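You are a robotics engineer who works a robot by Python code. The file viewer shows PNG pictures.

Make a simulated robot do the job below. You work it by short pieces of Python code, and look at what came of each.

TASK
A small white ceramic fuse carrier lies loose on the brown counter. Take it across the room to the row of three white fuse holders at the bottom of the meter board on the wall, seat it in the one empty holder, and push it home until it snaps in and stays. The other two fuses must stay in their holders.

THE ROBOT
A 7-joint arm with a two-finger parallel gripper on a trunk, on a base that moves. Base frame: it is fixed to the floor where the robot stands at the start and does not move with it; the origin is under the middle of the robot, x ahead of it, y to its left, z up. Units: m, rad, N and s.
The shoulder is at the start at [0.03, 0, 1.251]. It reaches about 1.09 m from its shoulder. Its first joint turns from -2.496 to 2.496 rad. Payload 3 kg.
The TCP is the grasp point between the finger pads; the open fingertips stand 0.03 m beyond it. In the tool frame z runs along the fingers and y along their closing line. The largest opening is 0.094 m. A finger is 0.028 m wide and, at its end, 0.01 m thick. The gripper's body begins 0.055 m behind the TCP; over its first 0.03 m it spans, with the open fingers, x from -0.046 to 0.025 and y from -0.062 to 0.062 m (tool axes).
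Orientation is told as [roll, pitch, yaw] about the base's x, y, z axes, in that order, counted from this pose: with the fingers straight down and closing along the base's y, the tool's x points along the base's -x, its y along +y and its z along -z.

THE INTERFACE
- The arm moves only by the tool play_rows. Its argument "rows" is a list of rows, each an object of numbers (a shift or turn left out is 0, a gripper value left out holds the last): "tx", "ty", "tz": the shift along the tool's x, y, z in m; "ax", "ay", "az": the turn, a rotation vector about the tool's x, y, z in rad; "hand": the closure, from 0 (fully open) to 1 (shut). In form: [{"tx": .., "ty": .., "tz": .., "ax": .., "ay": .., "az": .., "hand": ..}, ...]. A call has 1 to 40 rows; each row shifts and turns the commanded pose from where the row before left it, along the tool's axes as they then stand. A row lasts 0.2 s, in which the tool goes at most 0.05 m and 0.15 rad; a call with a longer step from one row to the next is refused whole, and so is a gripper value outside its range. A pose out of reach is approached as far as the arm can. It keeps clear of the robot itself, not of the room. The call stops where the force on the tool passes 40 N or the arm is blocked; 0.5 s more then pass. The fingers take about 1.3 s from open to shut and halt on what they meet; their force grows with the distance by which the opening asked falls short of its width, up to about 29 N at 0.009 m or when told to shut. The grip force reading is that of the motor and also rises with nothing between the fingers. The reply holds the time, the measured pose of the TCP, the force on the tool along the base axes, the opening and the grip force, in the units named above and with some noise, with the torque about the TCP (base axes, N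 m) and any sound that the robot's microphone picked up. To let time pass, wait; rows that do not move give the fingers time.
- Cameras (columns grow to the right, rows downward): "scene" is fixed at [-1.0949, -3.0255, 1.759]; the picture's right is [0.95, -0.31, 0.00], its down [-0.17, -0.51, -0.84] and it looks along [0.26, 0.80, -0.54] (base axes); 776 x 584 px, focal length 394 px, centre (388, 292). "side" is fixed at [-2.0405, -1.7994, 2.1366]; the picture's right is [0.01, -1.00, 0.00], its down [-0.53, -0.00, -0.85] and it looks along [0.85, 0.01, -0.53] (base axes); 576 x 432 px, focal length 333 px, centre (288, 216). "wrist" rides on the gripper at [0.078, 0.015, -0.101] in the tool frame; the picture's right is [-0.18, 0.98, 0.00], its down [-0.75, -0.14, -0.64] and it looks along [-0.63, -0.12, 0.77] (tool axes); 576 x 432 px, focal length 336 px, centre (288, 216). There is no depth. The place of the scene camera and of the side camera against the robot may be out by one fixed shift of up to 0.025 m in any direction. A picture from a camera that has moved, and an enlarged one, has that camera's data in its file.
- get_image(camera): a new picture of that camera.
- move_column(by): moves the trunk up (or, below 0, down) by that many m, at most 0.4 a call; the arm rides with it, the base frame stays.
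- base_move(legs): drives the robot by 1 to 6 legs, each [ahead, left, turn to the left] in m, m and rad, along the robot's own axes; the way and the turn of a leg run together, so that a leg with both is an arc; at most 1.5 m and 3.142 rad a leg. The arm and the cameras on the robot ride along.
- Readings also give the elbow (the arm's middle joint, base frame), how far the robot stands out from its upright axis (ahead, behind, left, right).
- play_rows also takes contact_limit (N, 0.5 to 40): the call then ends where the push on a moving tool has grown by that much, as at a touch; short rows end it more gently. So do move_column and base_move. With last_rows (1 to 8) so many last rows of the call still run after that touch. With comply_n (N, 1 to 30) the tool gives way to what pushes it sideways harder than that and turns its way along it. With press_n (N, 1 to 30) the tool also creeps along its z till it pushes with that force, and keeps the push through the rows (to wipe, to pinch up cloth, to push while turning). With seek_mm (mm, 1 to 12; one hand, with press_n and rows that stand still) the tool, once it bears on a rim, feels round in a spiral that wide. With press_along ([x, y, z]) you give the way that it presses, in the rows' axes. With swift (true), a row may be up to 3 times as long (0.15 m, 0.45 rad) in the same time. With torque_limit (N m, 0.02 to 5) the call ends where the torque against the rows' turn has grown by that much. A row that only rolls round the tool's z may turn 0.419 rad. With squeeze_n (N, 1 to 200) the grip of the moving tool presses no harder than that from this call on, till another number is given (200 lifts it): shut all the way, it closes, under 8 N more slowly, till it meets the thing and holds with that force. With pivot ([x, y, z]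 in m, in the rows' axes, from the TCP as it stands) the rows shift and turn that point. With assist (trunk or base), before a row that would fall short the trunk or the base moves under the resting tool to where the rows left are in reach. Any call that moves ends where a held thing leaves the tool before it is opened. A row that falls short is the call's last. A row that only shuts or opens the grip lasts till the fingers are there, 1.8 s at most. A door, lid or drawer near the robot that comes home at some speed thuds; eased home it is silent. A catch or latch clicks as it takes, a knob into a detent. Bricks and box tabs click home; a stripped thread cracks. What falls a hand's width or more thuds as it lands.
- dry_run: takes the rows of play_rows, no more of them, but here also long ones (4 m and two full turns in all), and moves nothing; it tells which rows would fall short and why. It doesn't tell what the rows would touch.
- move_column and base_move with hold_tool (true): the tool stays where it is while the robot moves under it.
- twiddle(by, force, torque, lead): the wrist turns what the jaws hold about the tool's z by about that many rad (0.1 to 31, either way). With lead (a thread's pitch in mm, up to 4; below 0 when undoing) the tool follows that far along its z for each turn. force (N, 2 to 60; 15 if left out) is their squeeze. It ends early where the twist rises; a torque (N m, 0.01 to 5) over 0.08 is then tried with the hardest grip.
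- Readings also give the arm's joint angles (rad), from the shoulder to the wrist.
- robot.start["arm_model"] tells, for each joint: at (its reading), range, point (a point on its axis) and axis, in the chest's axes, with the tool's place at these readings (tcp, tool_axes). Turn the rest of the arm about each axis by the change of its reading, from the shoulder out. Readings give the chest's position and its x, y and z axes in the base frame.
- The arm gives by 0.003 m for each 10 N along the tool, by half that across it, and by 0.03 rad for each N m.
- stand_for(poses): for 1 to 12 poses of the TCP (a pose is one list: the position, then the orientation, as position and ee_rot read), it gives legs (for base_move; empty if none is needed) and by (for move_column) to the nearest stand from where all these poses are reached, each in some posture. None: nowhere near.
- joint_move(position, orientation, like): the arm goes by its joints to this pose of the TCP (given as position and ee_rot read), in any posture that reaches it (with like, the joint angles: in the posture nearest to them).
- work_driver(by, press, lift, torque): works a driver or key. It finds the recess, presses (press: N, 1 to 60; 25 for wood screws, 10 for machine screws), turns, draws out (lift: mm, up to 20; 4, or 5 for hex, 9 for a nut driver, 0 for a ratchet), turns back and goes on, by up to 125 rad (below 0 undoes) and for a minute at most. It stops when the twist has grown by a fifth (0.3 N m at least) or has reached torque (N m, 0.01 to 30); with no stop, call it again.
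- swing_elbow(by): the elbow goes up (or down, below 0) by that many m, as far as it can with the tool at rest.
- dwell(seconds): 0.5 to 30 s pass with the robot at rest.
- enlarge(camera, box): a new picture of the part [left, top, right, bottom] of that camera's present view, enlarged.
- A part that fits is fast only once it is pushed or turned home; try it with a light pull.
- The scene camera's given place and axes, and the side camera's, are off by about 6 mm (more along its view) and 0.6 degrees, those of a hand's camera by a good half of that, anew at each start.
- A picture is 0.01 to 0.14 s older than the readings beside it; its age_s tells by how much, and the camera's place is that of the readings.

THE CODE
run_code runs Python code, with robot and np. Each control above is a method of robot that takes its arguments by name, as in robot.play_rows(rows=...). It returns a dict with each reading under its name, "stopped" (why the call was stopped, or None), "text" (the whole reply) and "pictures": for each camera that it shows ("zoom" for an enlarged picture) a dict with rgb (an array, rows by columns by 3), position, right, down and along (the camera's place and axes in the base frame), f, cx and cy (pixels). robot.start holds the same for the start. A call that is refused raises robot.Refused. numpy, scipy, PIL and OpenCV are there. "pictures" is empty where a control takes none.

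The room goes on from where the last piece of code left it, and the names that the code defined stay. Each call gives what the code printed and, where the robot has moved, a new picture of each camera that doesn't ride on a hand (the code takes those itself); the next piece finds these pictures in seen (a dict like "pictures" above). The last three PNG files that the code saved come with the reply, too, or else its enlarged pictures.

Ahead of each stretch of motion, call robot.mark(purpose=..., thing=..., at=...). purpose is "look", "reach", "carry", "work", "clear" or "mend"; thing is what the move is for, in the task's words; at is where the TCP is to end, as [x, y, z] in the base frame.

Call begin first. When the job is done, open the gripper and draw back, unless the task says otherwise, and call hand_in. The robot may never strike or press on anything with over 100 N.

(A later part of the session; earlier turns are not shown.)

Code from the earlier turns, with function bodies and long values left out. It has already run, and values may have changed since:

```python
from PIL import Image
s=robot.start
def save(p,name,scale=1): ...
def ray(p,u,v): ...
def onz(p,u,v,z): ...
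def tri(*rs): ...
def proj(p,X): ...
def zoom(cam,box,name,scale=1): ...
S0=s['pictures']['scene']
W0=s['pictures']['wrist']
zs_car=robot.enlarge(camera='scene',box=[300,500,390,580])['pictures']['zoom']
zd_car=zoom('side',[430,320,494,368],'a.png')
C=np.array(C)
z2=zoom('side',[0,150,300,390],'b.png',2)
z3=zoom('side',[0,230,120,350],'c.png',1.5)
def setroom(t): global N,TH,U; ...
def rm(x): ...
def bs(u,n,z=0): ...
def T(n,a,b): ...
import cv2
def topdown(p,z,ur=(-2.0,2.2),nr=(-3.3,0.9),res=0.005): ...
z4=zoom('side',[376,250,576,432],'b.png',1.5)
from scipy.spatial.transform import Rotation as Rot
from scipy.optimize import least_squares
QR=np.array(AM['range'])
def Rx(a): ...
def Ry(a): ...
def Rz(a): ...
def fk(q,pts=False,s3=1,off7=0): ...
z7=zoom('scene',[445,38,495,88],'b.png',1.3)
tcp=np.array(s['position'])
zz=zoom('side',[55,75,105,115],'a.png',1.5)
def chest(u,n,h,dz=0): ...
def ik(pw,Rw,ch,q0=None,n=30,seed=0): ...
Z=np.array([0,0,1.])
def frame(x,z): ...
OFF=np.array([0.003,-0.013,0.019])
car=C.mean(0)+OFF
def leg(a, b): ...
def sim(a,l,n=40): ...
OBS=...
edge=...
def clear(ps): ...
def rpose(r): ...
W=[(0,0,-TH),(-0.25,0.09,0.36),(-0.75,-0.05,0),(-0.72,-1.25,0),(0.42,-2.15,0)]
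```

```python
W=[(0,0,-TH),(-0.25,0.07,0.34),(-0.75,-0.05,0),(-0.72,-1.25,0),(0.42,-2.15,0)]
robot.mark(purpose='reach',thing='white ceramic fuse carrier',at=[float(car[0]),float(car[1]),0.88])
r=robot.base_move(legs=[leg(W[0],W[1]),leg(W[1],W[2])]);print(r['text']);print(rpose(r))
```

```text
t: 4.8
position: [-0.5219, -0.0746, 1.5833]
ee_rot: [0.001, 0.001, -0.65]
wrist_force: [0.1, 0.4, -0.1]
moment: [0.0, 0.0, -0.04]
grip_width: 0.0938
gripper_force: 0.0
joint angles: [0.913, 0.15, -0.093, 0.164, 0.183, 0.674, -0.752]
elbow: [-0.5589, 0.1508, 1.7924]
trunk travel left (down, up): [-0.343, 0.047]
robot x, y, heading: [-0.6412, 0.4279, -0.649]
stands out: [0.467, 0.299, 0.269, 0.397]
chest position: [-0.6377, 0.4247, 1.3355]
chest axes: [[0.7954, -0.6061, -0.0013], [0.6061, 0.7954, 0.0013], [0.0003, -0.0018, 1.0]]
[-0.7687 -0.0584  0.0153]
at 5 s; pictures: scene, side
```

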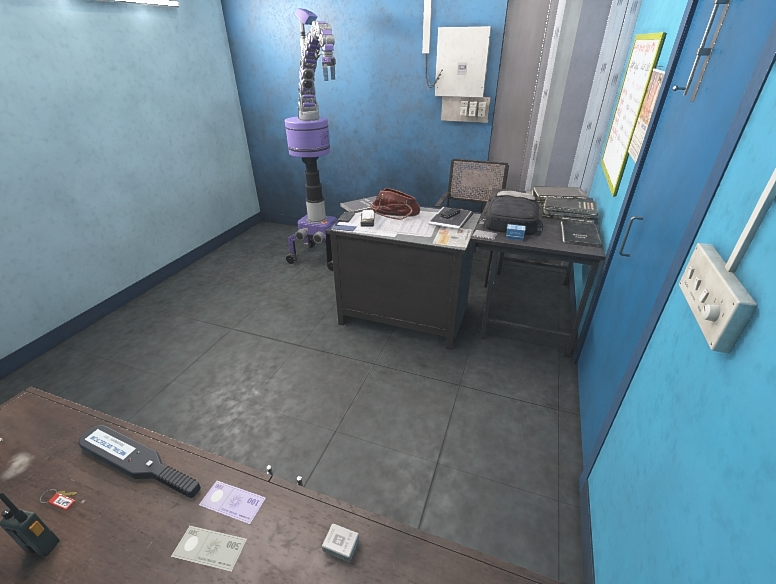

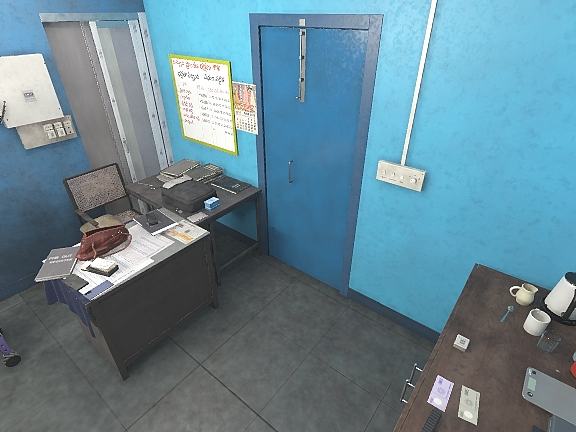

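```python
p0=rpose(r)
r=robot.base_move(legs=[leg(p0,W[3]),leg(W[3],W[4])]);print(r['text']);print(rpose(r))
w=robot.get_image(camera='wrist')['pictures']['wrist'];save(w,'a.png',1.5);print(proj(w,car)*1.5)
```

```text
t: 18.0
position: [-0.8514, -2.4719, 1.5841]
ee_rot: [0.003, 0.002, -0.635]
wrist_force: [-0.4, -1.6, 0.6]
moment: [0.02, 0.0, 0.02]
grip_width: 0.0938
gripper_force: 0.0
joint angles: [0.913, 0.148, -0.093, 0.166, 0.185, 0.674, -0.752]
elbow: [-0.8925, -2.2431, 1.7938]
trunk travel left (down, up): [-0.343, 0.047]
robot x, y, heading: [-0.9774, -1.9689, -0.64]
stands out: [0.468, 0.294, 0.268, 0.397]
chest position: [-0.9762, -1.9758, 1.3354]
chest axes: [[0.8044, -0.594, -0.0018], [0.594, 0.8044, 0.0015], [0.0006, -0.0022, 1.0]]
[ 0.4442 -2.1528  0.0243]
[247.6107 -62.8891]
at 18 s; pictures: scene, side, a.png
```

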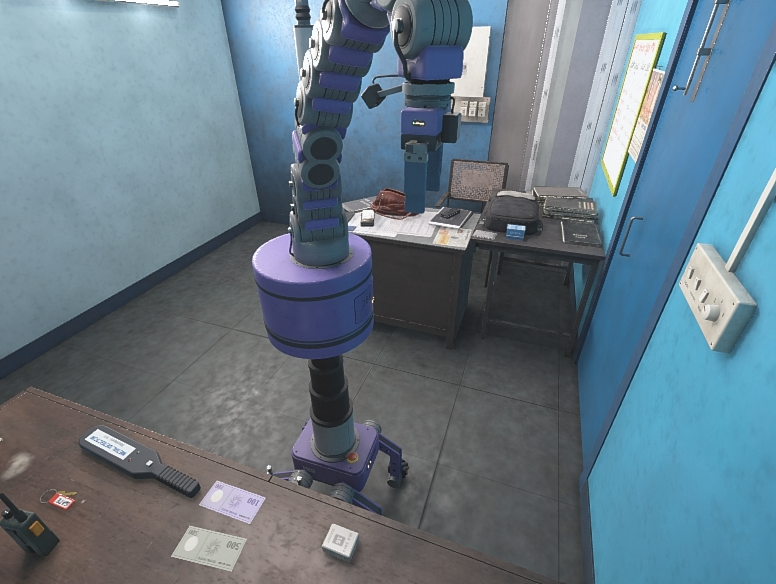

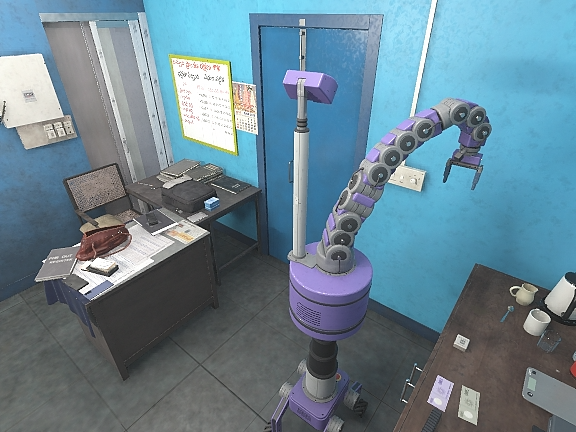

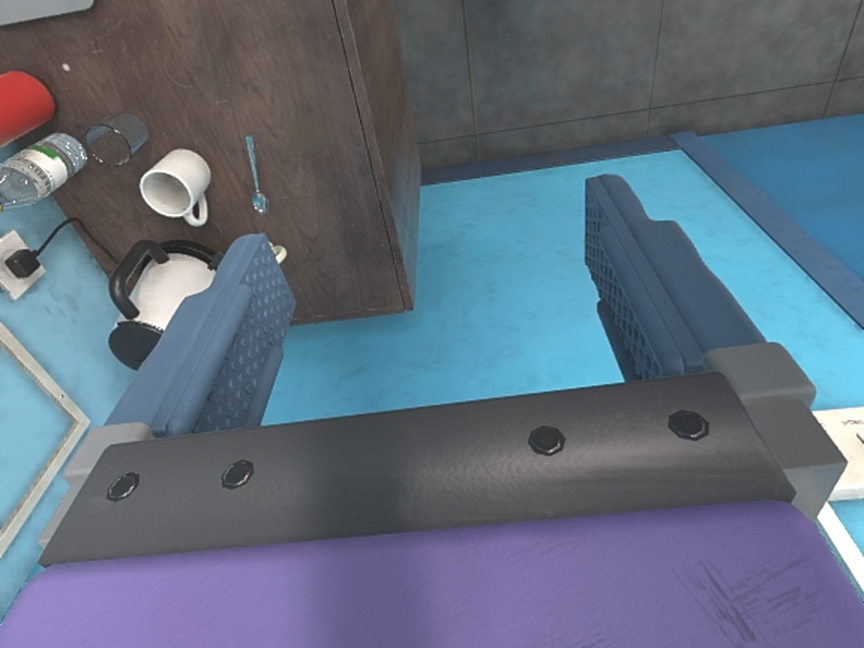

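```python
R0=np.diag([-1.,1,-1])
def Rof(r): return Rot.from_euler('xyz',r['ee_rot']).as_matrix()@R0
def eul(R): return Rot.from_matrix(R@R0.T).as_euler('xyz')
def rows_from(poses,hands=None):
    rows=[]
    for i,((p,R),(p2,R2)) in enumerate(zip(poses,poses[1:])):
        t=R.T@(p2-p);a=Rot.from_matrix(R.T@R2).as_rotvec()
        d=dict(zip(['tx','ty','tz','ax','ay','az'],map(float,np.r_[t,a])))
        if hands is not None: d['hand']=float(hands[i])
        rows.append(d)
    return rows
def ease(n):
    t=(np.arange(n)+.5)/n;v=np.minimum(1,np.minimum(t,1-t)/0.25)
    return np.r_[0,np.cumsum(v)/v.sum()]
def bez(P,t):
    P=[np.array(p,float) for p in P]
    while len(P)>1: P=[a*(1-t)+b*t for a,b in zip(P,P[1:])]
    return P[0]
def path(P,Ra,Rb,n,rf=lambda t:t):
    rv=Rot.from_matrix(Ra.T@Rb).as_rotvec()
    return [(bez(P,t),Ra@Rot.from_rotvec(rv*rf(t)).as_matrix()) for t in ease(n)]
def rect(p,c,ex,ey,half=0.06,px=600,grid=0.01):
    a=(np.arange(px)+.5)/px*2*half-half
    xx,yy=np.meshgrid(a,-a);X=np.array(c)+xx[...,None]*ex+yy[...,None]*ey-p['position']
    zz=X@p['along'];mx=p['cx']+p['f']*(X@p['right'])/zz-.5;my=p['cy']+p['f']*(X@p['down'])/zz-.5
    im=cv2.remap(np.asarray(p['rgb']).astype(np.uint8),mx.astype(np.float32),my.astype(np.float32),cv2.INTER_CUBIC)
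    if grid:
        o=im.copy()
        for k in range(-int(half/grid),int(half/grid)+1):
            g=int(round((k*grid+half)/2/half*px));col=(255,0,0) if k==0 else (0,255,0)
            cv2.line(o,(g,0),(g,px),col,1);cv2.line(o,(0,g),(px,g),col,1)
        im=cv2.addWeighted(im,.7,o,.3,0)
    return im
Image.fromarray(np.hstack([rect(zs_car,C.mean(0),U,N),rect(zd_car,C.mean(0),U,N)])).save('a.png')
Rg=frame(-U,-Z);print(eul(Rg))
ch=(np.array(r['chest position'])+[0,0,-0.22],np.array(r['chest axes']).T)
for z in (1.0,0.88): print(ik(np.r_[car[:2],z],Rg,ch,n=6))
```

```text
[ 0.      0.     -0.6643]
[(0.5435361698111585, array([ 1.1637,  0.3204, -0.0548,  0.2667,  0.0709,  0.37  , -1.0771])), (0.5489405947088022, array([ 0.9384,  0.32  ,  0.1295,  0.262 , -0.1627,  0.3737, -1.053 ]))]
[(0.5158146075908653, array([ 1.151 ,  0.388 , -0.0455,  0.274 ,  0.0479,  0.2928, -1.0696])), (0.5167022679859417, array([ 0.919 ,  0.3885,  0.1484,  0.2674, -0.1471,  0.2979, -1.0725]))]
at 18 s; pictures: a.png
```

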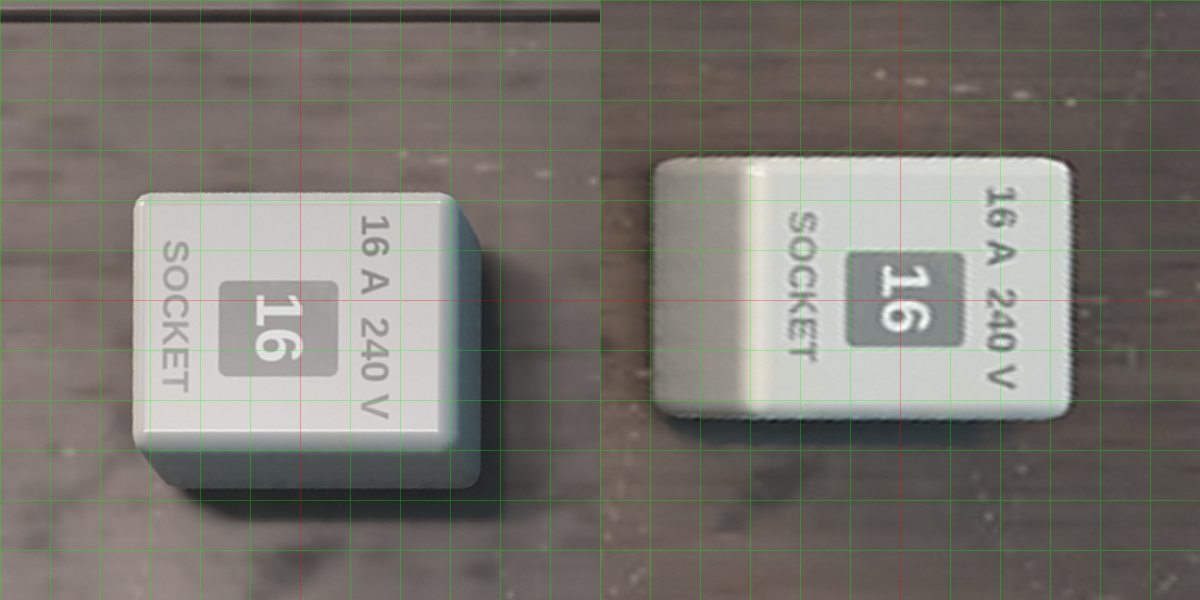

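```python
robot.mark(purpose='reach',thing='white ceramic fuse carrier',at=[float(car[0]),float(car[1]),0.885])
r=robot.move_column(by=-0.22);print(r['stopped'],r['position'])
p=np.array(r['position']);R=Rof(r)
tg=np.r_[car[:2],0.99]
ps=path([p,np.r_[car[:2],1.2],tg],R,Rg,16)
rows=rows_from(ps,np.linspace(0,0.2,16))
print(max(np.linalg.norm([d['tx'],d['ty'],d['tz']]) for d in rows))
d=robot.dry_run(rows=rows);print(d['text'])
```

```text
None [-0.8512, -2.4714, 1.557]
0.06281030882013823
every row is in reach
at 20 s; pictures: scene, side
```

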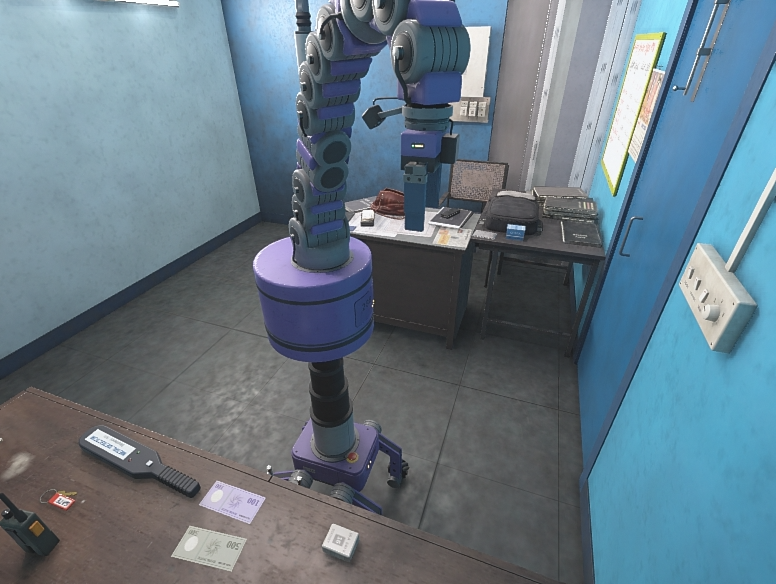

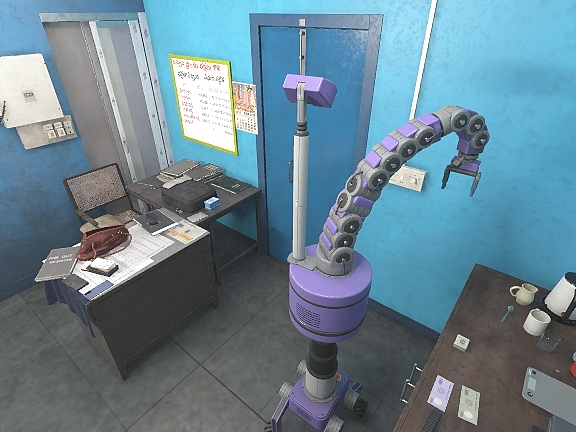

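```python
print(r['text'])
g=robot.get_image(camera='wrist');print(g['text']);print({a:b for a,b in g['pictures']['wrist'].items() if a!='rgb'});print(g.keys())
z=zoom('side',[230,200,430,432],'a.png',1.5)
```

```text
t: 20.4
position: [-0.8512, -2.4714, 1.557]
ee_rot: [0.001, 0.001, -0.636]
wrist_force: [0.1, 0.4, -0.6]
moment: [0.01, -0.02, 0.0]
grip_width: 0.0938
gripper_force: 0.0
joint angles: [0.661, 0.145, 0.035, 0.19, -0.07, 0.648, -0.716]
elbow: [-0.9007, -2.2494, 1.7757]
out of reach, approached as far as the arm can: row 1
trunk travel left (down, up): [-0.33, 0.06]
robot x, y, heading: [-0.9774, -1.9689, -0.64]
stands out: [0.468, 0.293, 0.268, 0.397]
chest position: [-0.9767, -1.9734, 1.3215]
chest axes: [[0.8044, -0.594, -0.0016], [0.594, 0.8044, 0.0013], [0.0005, -0.002, 1.0]]
taken
{'position': array([-0.9048, -2.4156,  1.6566]), 'right': array([0.7317, 0.6816, 0.0017]), 'down': array([ 0.5228, -0.5628,  0.6403]), 'along': array([ 0.4374, -0.4676, -0.7682]), 'f': 335.6, 'cx': 288.0, 'cy': 216.0, 'age_s': 0.094}
dict_keys(['stopped', 'text', 'taken', 'pictures'])
at 20 s; pictures: a.png
```

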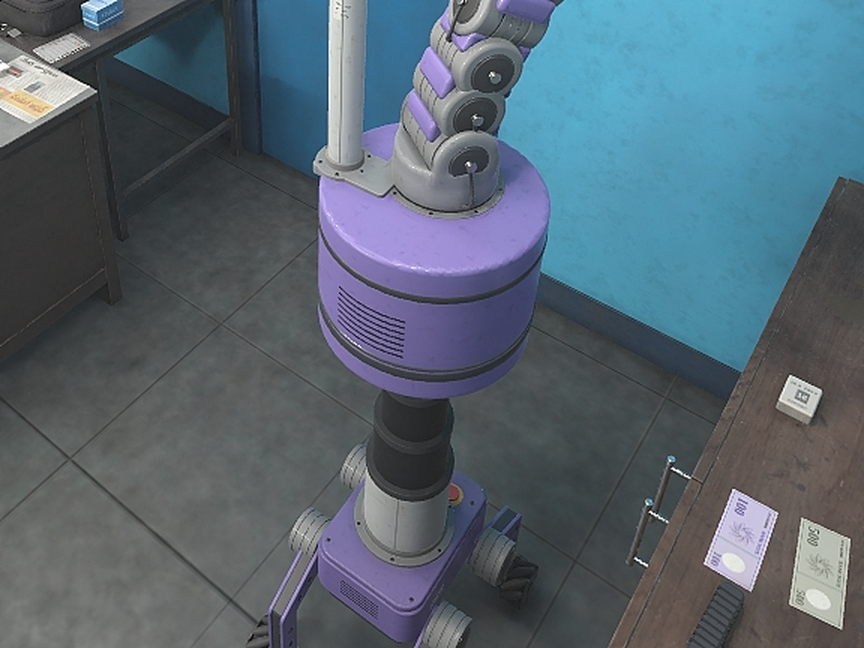

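```python
ch=(np.array(r['chest position']),np.array(r['chest axes']).T)
for z in (0.99,0.88): print(ik(np.r_[car[:2],z],Rg,ch,n=6))
ps=path([p,np.r_[car[:2],1.3],tg],R,Rg,20)
rows=rows_from(ps,np.linspace(0,0.2,20))
print(max(np.linalg.norm([d['tx'],d['ty'],d['tz']]) for d in rows))
print(robot.dry_run(rows=rows+[{'tz':0.04}]*3)['text'])
```

```text
[(0.6528180263455364, array([ 0.9904,  0.461 ,  0.0828,  0.244 , -0.0425,  0.2596, -1.0947]))]
[(0.8374135891439096, array([ 1.0719,  0.5592,  0.0162,  0.1798,  0.0064,  0.2476, -1.0807]))]
0.043790484347731175
every row is in reach
at 20 s; pictures: scene, side
```

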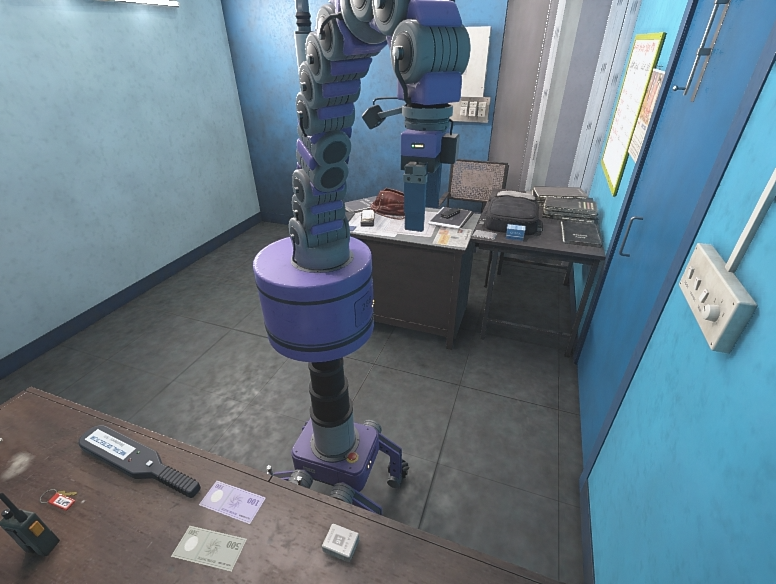

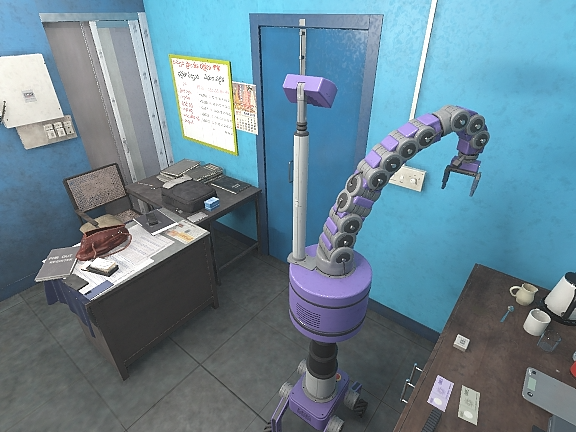

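```python
print(robot.dry_run(rows=rows+[{'tz':0.03}]*14)['text'])
for z in (0.84,0.81,0.78,0.75,0.72,0.69): print(z,[(round(a,2)) for a,b in ik(np.r_[car[:2],z],Rg,ch,q0=np.array([1.07,.6,0,.15,0,.25,-1.08]))])
```

```text
would fall short: row 27, 28, 29, 30, 31, 32, 33, 34 (row 27: joint 2 at its end (1 is at the shoulder); short by 0.019 m and 0.0 rad; the last pose is in reach with the trunk moved by -0.25 m; with assist the robot looks for a place from which the rows are in reach)
0.84 [0.92]
0.81 [0.99]
0.78 []
0.75 []
0.72 []
0.69 []
at 20 s; pictures: scene, side
```

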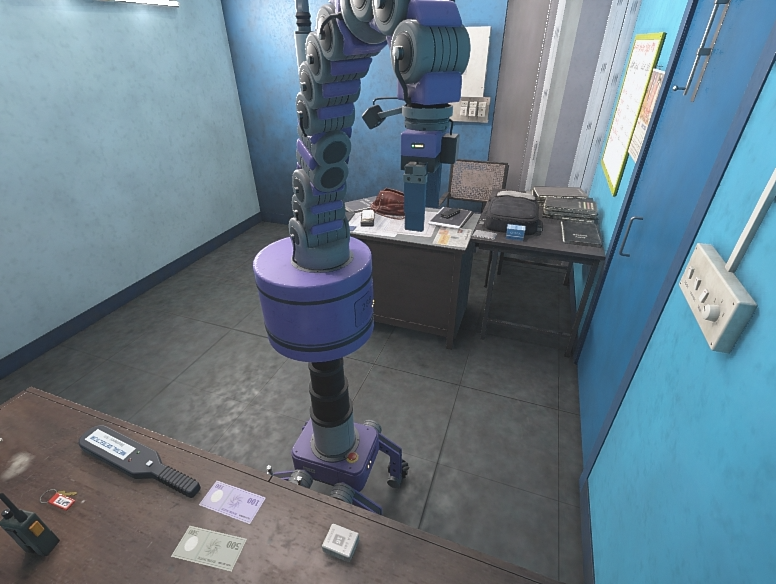

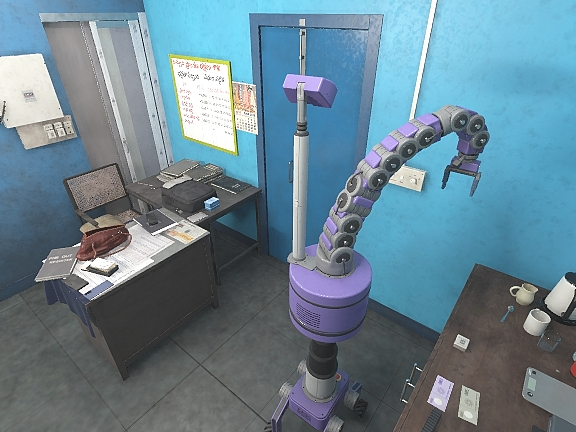

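```python
tg=np.r_[car[:2],0.97]
ps=path([p,np.r_[car[:2],1.29],tg],R,Rg,20)
rows=rows_from(ps,np.linspace(0,0.2,20))
robot.mark(purpose='reach',thing='white ceramic fuse carrier',at=[float(car[0]),float(car[1]),0.885])
r=robot.play_rows(rows=rows);print(r['text'])
w1=robot.get_image(camera='wrist')['pictures']['wrist'];save(w1,'a.png',2);print(proj(w1,car)*2)
zs1=zoom('scene',[270,440,420,584],'b.png',1.4)
zd1=zoom('side',[435,290,515,360],'c.png',1.8)
```

```text
t: 25.6
position: [-1.0535, -2.5967, 0.9716]
ee_rot: [0.003, 0.0, -0.664]
wrist_force: [-0.2, -0.1, 0.1]
moment: [0.04, 0.0, 0.05]
grip_width: 0.0756
gripper_force: 0.0
joint angles: [0.784, 0.478, 0.241, 0.227, -0.087, 0.262, -1.173]
elbow: [-1.0166, -2.455, 1.3849]
joints allow a turn about the tool's z of: [4.363, -1.92]
trunk travel left (down, up): [-0.33, 0.06]
robot x, y, heading: [-0.9774, -1.9689, -0.64]
stands out: [0.369, 0.294, 0.268, 0.612]
chest position: [-0.9772, -1.9768, 1.3223]
chest axes: [[0.8044, -0.594, -0.0018], [0.594, 0.8044, 0.0033], [-0.0005, -0.0037, 1.0]]
[572.1628 211.1498]
at 26 s; pictures: scene, side, a.png, b.png, c.png
```

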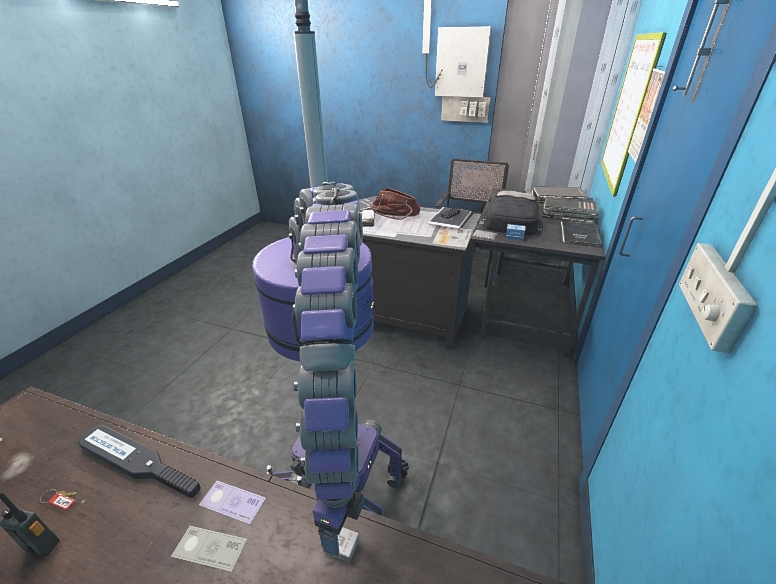

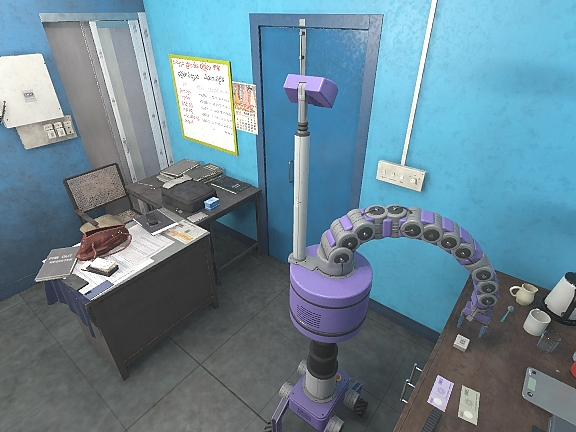

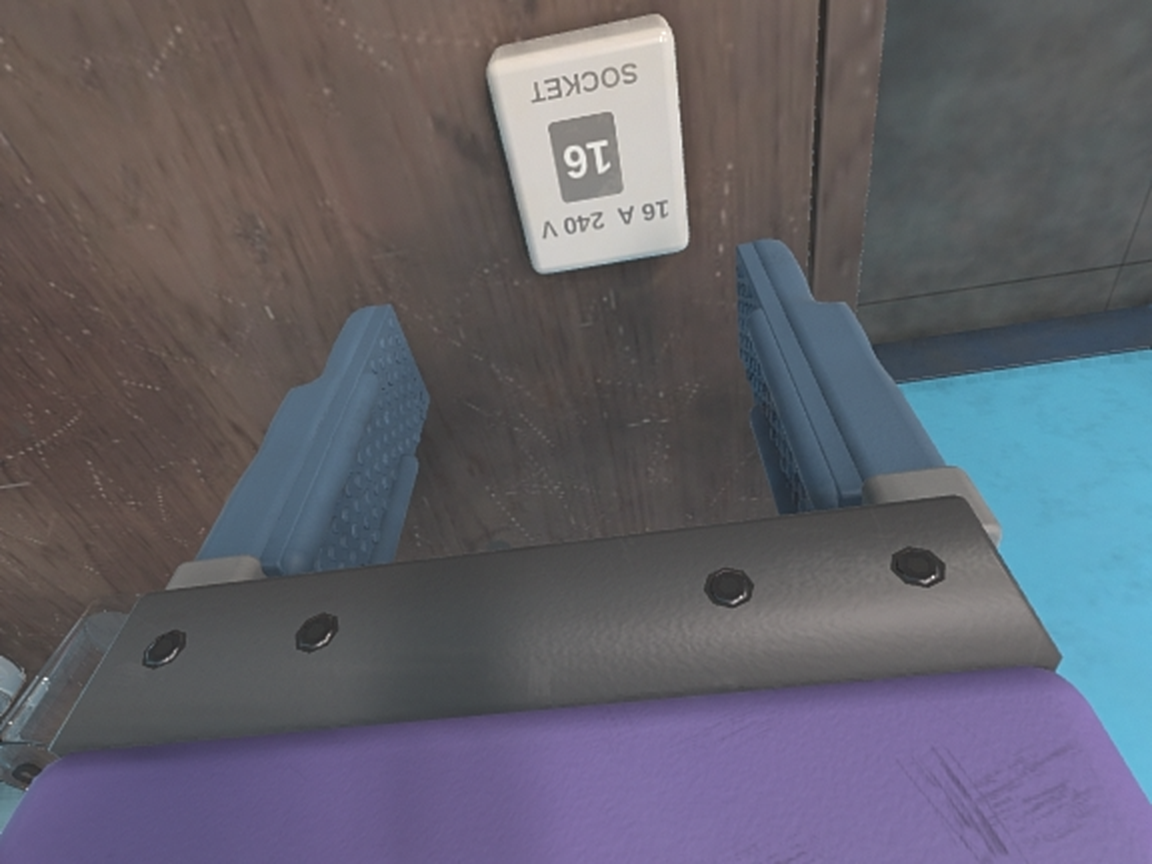

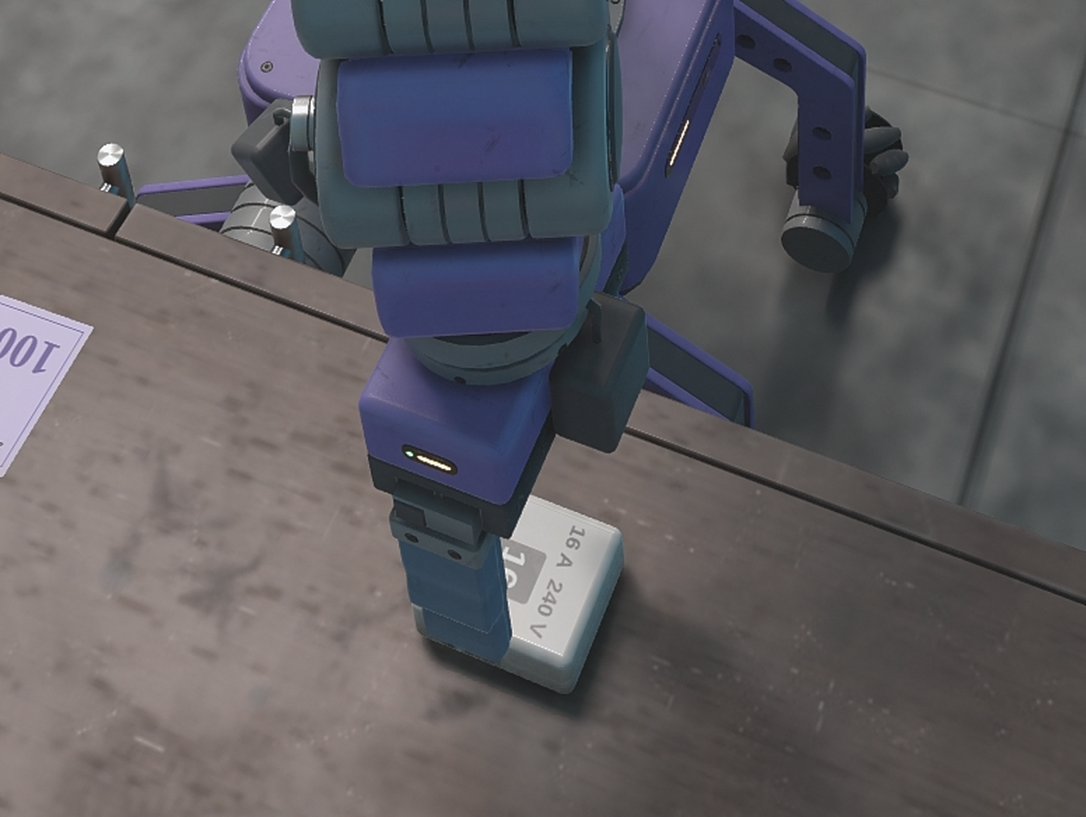

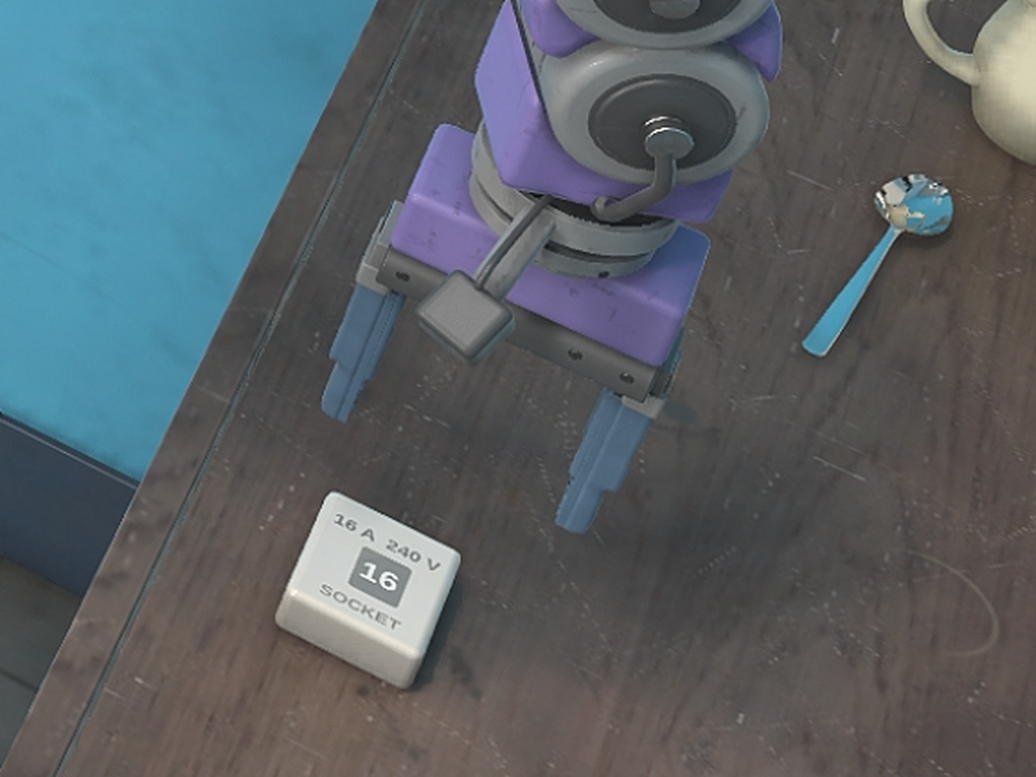

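```python
from PIL import ImageDraw
r1=r;p1=np.array(r['position']);R1=Rof(r)
def totool(pic,p,R):
    q=dict(pic);q['position']=R.T@(pic['position']-p)
    for k in ('right','down','along'): q[k]=R.T@pic[k]
    return q
wt=totool(w1,p1,R1);print({a:b for a,b in wt.items() if a!='rgb'})
wt0=totool(W0,np.array(s['position']),Rof(s));print({a:b for a,b in wt0.items() if a!='rgb'})
def mark(pic,X,name,scale=2,col=(255,0,0)):
    im=Image.fromarray(np.asarray(pic['rgb']).astype(np.uint8));im=im.resize((int(im.width*scale),int(im.height*scale)),Image.LANCZOS);d=ImageDraw.Draw(im)
    for x in X:
        u,v=proj(pic,x)*scale;d.ellipse([u-2,v-2,u+2,v+2],fill=col)
    im.save(name)
tips=[p1+R1@np.array([sx*.014,sy*(0.0378+t),0.03]) for sx in (1,-1) for sy in (1,-1) for t in (0,0.01)]
zw1=robot.enlarge(camera='wrist',box=[140,0,440,225])['pictures']['zoom']
mark(zw1,tips,'a.png',2)
zd2=robot.enlarge(camera='side',box=[450,315,502,354])['pictures']['zoom']
mark(zd2,[t-OFF for t in tips],'b.png',2)
zs2=robot.enlarge(camera='scene',box=[305,515,373,566])['pictures']['zoom']
mark(zs2,[t-OFF for t in tips],'c.png',1.5)
```

```text
{'position': array([ 0.0758,  0.015 , -0.1003]), 'right': array([-0.186 ,  0.9826,  0.0013]), 'down': array([-0.753 , -0.1416, -0.6425]), 'along': array([-0.6311, -0.1205,  0.7662]), 'f': 335.6, 'cx': 288.0, 'cy': 216.0, 'age_s': 0.071}
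{'position': array([ 0.0765,  0.0141, -0.1001]), 'right': array([-0.1863,  0.9825,  0.0015]), 'down': array([-0.7534, -0.1418, -0.642 ]), 'along': array([-0.6306, -0.1206,  0.7666]), 'f': 335.6, 'cx': 288.0, 'cy': 216.0, 'age_s': 0.084}
at 26 s; pictures: a.png, b.png, c.png
```

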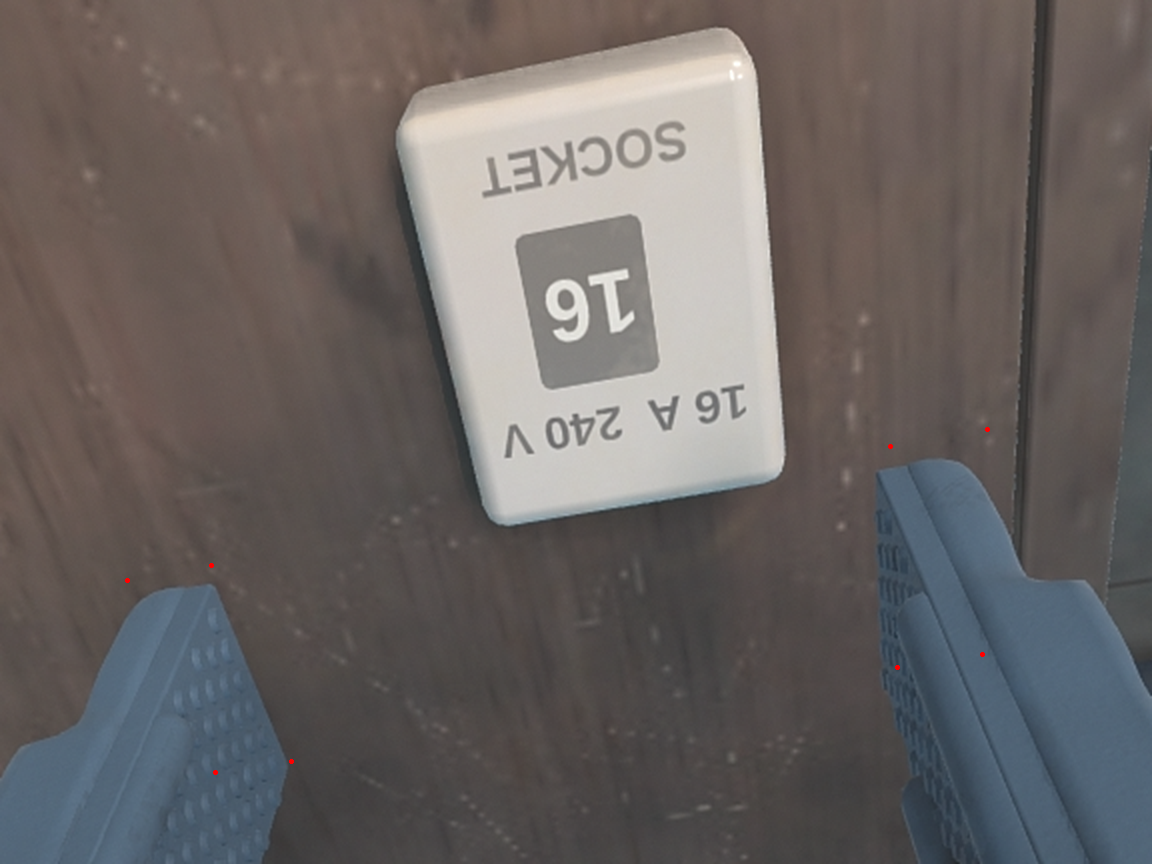

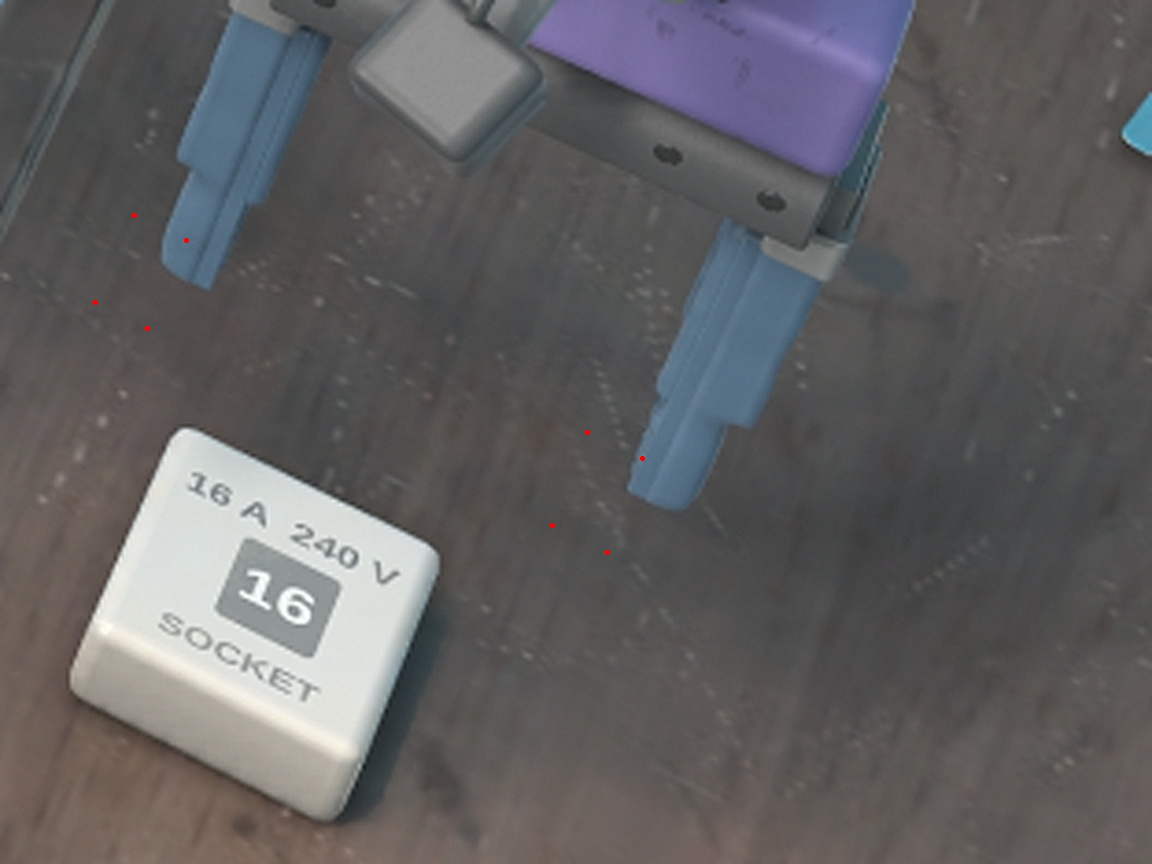

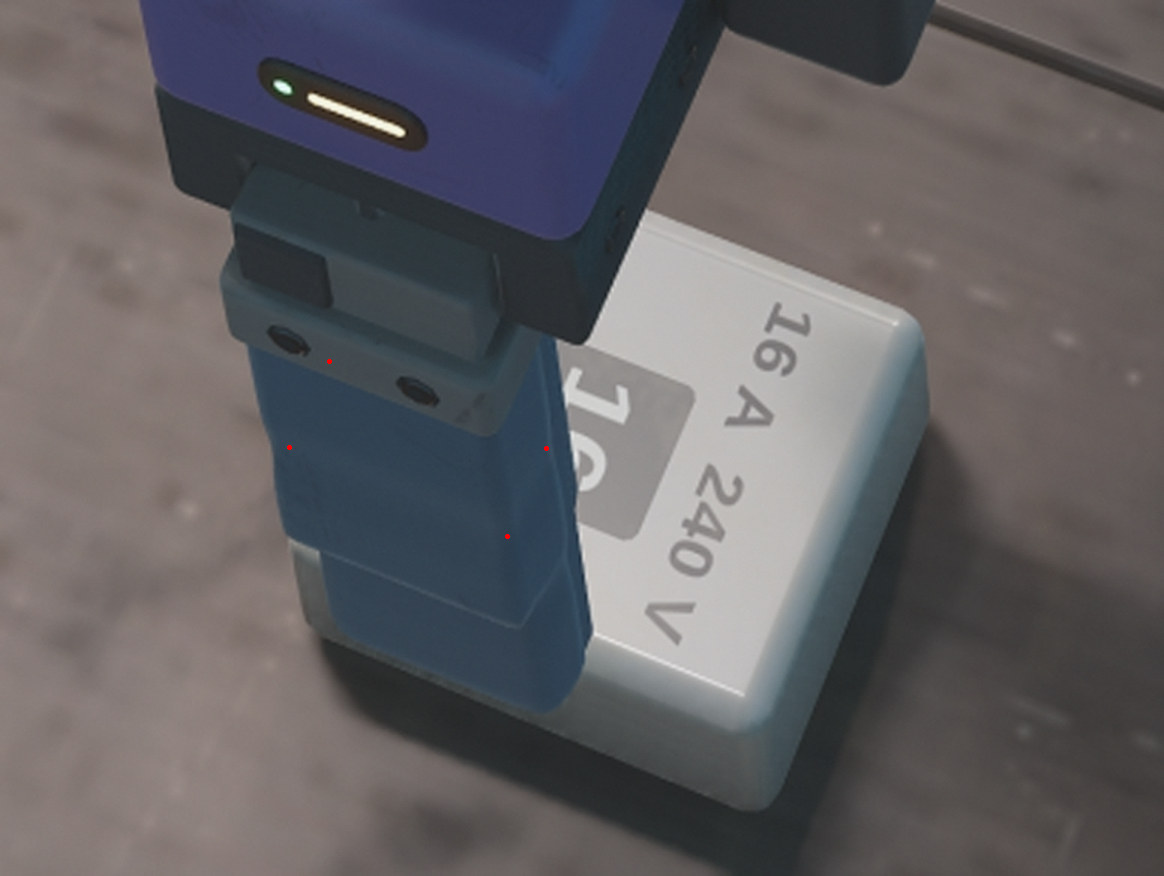

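```python
WN=dict(position=np.array([0.078,0.015,-0.101]),right=np.array([-0.1862,0.9825,0.0]),down=np.array([-0.7532,-0.1427,-0.6421]),along=np.array([-0.6309,-0.1196,0.7666]))
def camR(p): return np.c_[p['right'],p['down'],p['along']]
def toolpose(pic):
    M=camR(pic)@camR(WN).T;u_,_,v_=np.linalg.svd(M);R=u_@v_
    return pic['position']-R@WN['position'],R
pt,Rt=toolpose(w1);print(pt,eul(Rt),tg)
for i in range(4):
    a=robot.get_image(camera='wrist')['pictures']['wrist'];print(a['position'],a['along'])
def adj(p,dt,dr=(0,0,0)):
    q=dict(p);q['position']=p['position']+dt;M=Rot.from_rotvec(dr).as_matrix()
    for k in ('right','down','along'): q[k]=M@p[k]
    return q
def label_quad(pic,seed,rad):
    g=cv2.GaussianBlur(np.asarray(pic['rgb']).astype(np.float32).mean(2),(0,0),0.8)
    S=4;x0,y0=max(0,int(seed[0]-rad)),max(0,int(seed[1]-rad))
    c=cv2.resize(g[y0:int(seed[1]+rad),x0:int(seed[0]+rad)],None,fx=S,fy=S,interpolation=cv2.INTER_CUBIC)
    t,_=cv2.threshold(c.clip(0,255).astype(np.uint8),0,255,cv2.THRESH_OTSU)
    cs,_=cv2.findContours((c<t).astype(np.uint8),cv2.RETR_LIST,cv2.CHAIN_APPROX_NONE)
    sp=((seed[0]-x0)*S,(seed[1]-y0)*S)
    cs=[k for k in cs if cv2.pointPolygonTest(k,sp,False)>0 and k[:,0].min()>0 and k[:,0,0].max()<c.shape[1]-1 and k[:,0,1].max()<c.shape[0]-1]
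    k=max(cs,key=cv2.contourArea);hull=cv2.convexHull(k)
    for e in np.linspace(0.01,0.1,30):
        ap=cv2.approxPolyDP(hull,e*cv2.arcLength(hull,True),True)[:,0].astype(float)
        if len(ap)==4: break
    P=k[:,0].astype(float);Ls=[]
    for i in range(4):
        a,b=ap[i],ap[(i+1)%4];l=np.linalg.norm(b-a);d=(b-a)/l;tt=(P-a)@d/l;nn=np.abs((P-a)@[-d[1],d[0]])
        Q=P[(tt>.2)&(tt<.8)&(nn<0.12*l)];m=Q.mean(0);n=np.linalg.svd(Q-m,full_matrices=False)[2][1];Ls.append(np.r_[n,-n@m])
    out=[]
    for i in range(4):
        x=np.cross(Ls[i-1],Ls[i]);out.append((x[:2]/x[2]+.5)/S+[x0,y0])
    return np.array(out)
def order(q,pred):
    pred=np.array(pred);pred=pred-pred.mean(0)+q.mean(0)
    return np.array([q[np.argmin(np.linalg.norm(q-a,axis=1))] for a in pred])
SG=np.array([(1,1),(1,-1),(-1,-1),(-1,1)])
def lab(c,rv,a=0.012,b=0.0095): return [np.array(c)+Rot.from_rotvec(rv).apply([i*a,j*b,0]) for i,j in SG]
cw,cd,cs_,cs2=[totool(x,pt,Rt) for x in (zw1,zd2,zs_car,zs2)]
L0=lab([0.015,0.005,0.1],[0,0,0])
qw=order(label_quad(zw1,(294,151),52),[proj(cw,x) for x in L0])
qd=order(label_quad(zd2,(139,299),40),[proj(cd,x) for x in L0])
qs=order(label_quad(zs_car,(344,294),60),[proj(cs_,x) for x in L0])
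print(qw*2,qd*2,qs)
o=Rt.T@OFF
def res(x):
    c=x[:3];yaw=x[3];a,b=x[4:6];gy=x[6];fx=x[7]
    w_=adj(cw,x[8:11],x[11:14]);d_=adj(cd,o+x[14:17]);s_=adj(cs_,o+x[17:20]);s2=adj(cs2,o+x[17:20])
    Lb=lab(c,[0,0,yaw],a,b);e=[]
    for cam,q in ((w_,qw),(d_,qd),(s_,qs)):
        for X,u in zip(Lb,q): e+=list((proj(cam,X)-u)/0.4)
    for cam,X,u in ((w_,(fx,-gy,.03),(107,292)),(w_,(-fx,-gy,.03),(143.5,383.5)),(w_,(fx,gy,.03),(438,236)),(d_,(fx,gy,.03),(104,144.5)),(d_,(fx,-gy,.03),(314,246)),(s2,(-fx,-gy,.03),(592/1.5,634/1.5))):
        e+=list((proj(cam,X)-u)/1.5)
    return np.r_[e,x[8:11]/.005,x[11:14]/.006,x[14:20]/.015,(fx-.0135)/.001]
f=least_squares(res,np.r_[0.015,0.005,0.1,0,.012,.0095,.038,.0135,np.zeros(12)],x_scale=0.001)
print(f.x[:8]);print(f.x[8:14]);print(f.x[14:]);print(np.round(f.fun,1))
wc=adj(cw,f.x[8:11],f.x[11:14])
Image.fromarray(rect(wc,f.x[:3],np.array([0,1.,0]),np.array([1.,0,0]),half=0.05,px=1000)).save('a.png')
```

```text
[-1.0518 -2.5982  0.9709] [ 0.0016 -0.0003 -0.6637] [-1.0521 -2.599   0.97  ]
[-1.1041 -2.5384  1.0719] [ 0.4242 -0.482  -0.7666]
[-1.1041 -2.5384  1.0719] [ 0.4242 -0.482  -0.7666]
[-1.1041 -2.5384  1.0719] [ 0.4242 -0.482  -0.7666]
[-1.1041 -2.5384  1.0719] [ 0.4242 -0.482  -0.7666]
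[[639.027  212.7622]
 [513.3164 237.0757]
 [543.5924 390.9249]
 [660.0747 369.7121]] [[213.3236 611.6763]
 [312.0453 661.0451]
 [343.4859 583.338 ]
 [245.3898 535.4199]] [[321.2798 246.1714]
 [292.5019 310.9105]
 [366.0569 340.8604]
 [394.345  275.1474]]
[0.0153 0.0074 0.0985 0.0024 0.0118 0.0095 0.0389 0.0137]
[ 0.0028  0.0015 -0.0044  0.0013 -0.0019 -0.0038]
[0.0101 0.0082 0.0058 0.0131 0.0169 0.0065]
[-0.3 -0.1 -0.2  0.2  0.1 -0.1  0.5  0.1 -0.  -0.1 -0.1  0.3 -0.2  0.4
  0.1 -0.5  0.4  0.  -0.2 -0.3  0.3  0.1 -0.6  0.2 -0.3  0.1  0.1 -0.4
  0.4 -0.2  0.5  0.2  0.1 -0.5  0.1  0.   0.6  0.3 -0.9  0.2 -0.3 -0.6
  0.7  0.5  0.4  0.9  1.1  0.4  0.2]
at 26 s; pictures: a.png
```

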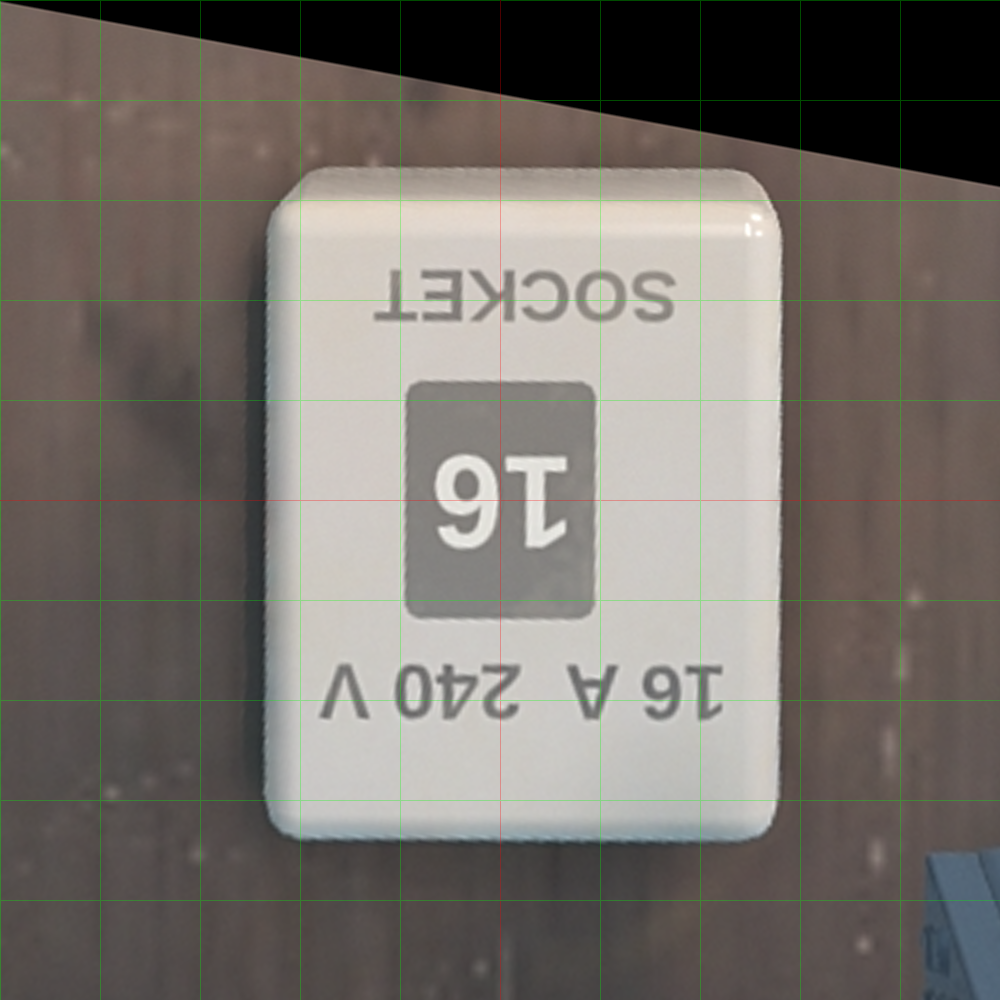

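```python
WD,WR=f.x[8:11].copy(),f.x[11:14].copy()
dl=np.array([0.0135,0.0097,0.0855]);goal=pt+Rt@dl
robot.mark(purpose='reach',thing='white ceramic fuse carrier',at=[float(v) for v in goal])
ps=path([np.zeros(3),[dl[0],dl[1],0.025],[dl[0],dl[1],0.055],dl],np.eye(3),Rz(0.002),8)
rows=rows_from(ps,np.linspace(0.21,0.28,8))+[{'hand':1.0}]
r=robot.play_rows(rows=rows);print(r['text'])
w2=robot.get_image(camera='wrist')['pictures']['wrist'];save(w2,'a.png',2)
zs3=zoom('scene',[305,505,385,575],'b.png',1.2)
zd3=zoom('side',[440,315,500,360],'c.png',1.8)
```

```text
t: 28.4
position: [-1.0577, -2.5816, 0.8854]
ee_rot: [0.001, 0.004, -0.666]
wrist_force: [-0.6, 0.8, -0.2]
moment: [0.01, 0.0, -0.01]
grip_width: 0.0512
gripper_force: 28.3
joint angles: [0.806, 0.545, 0.216, 0.204, 0.038, 0.232, -1.239]
elbow: [-1.0132, -2.4559, 1.3074]
joints allow a turn about the tool's z of: [4.363, -2.269]
trunk travel left (down, up): [-0.33, 0.06]
robot x, y, heading: [-0.9774, -1.9689, -0.64]
stands out: [0.355, 0.294, 0.268, 0.599]
chest position: [-0.9773, -1.9768, 1.3223]
chest axes: [[0.8044, -0.594, -0.0017], [0.594, 0.8044, 0.0033], [-0.0006, -0.0037, 1.0]]
at 28 s; pictures: scene, side, a.png, b.png, c.png
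```

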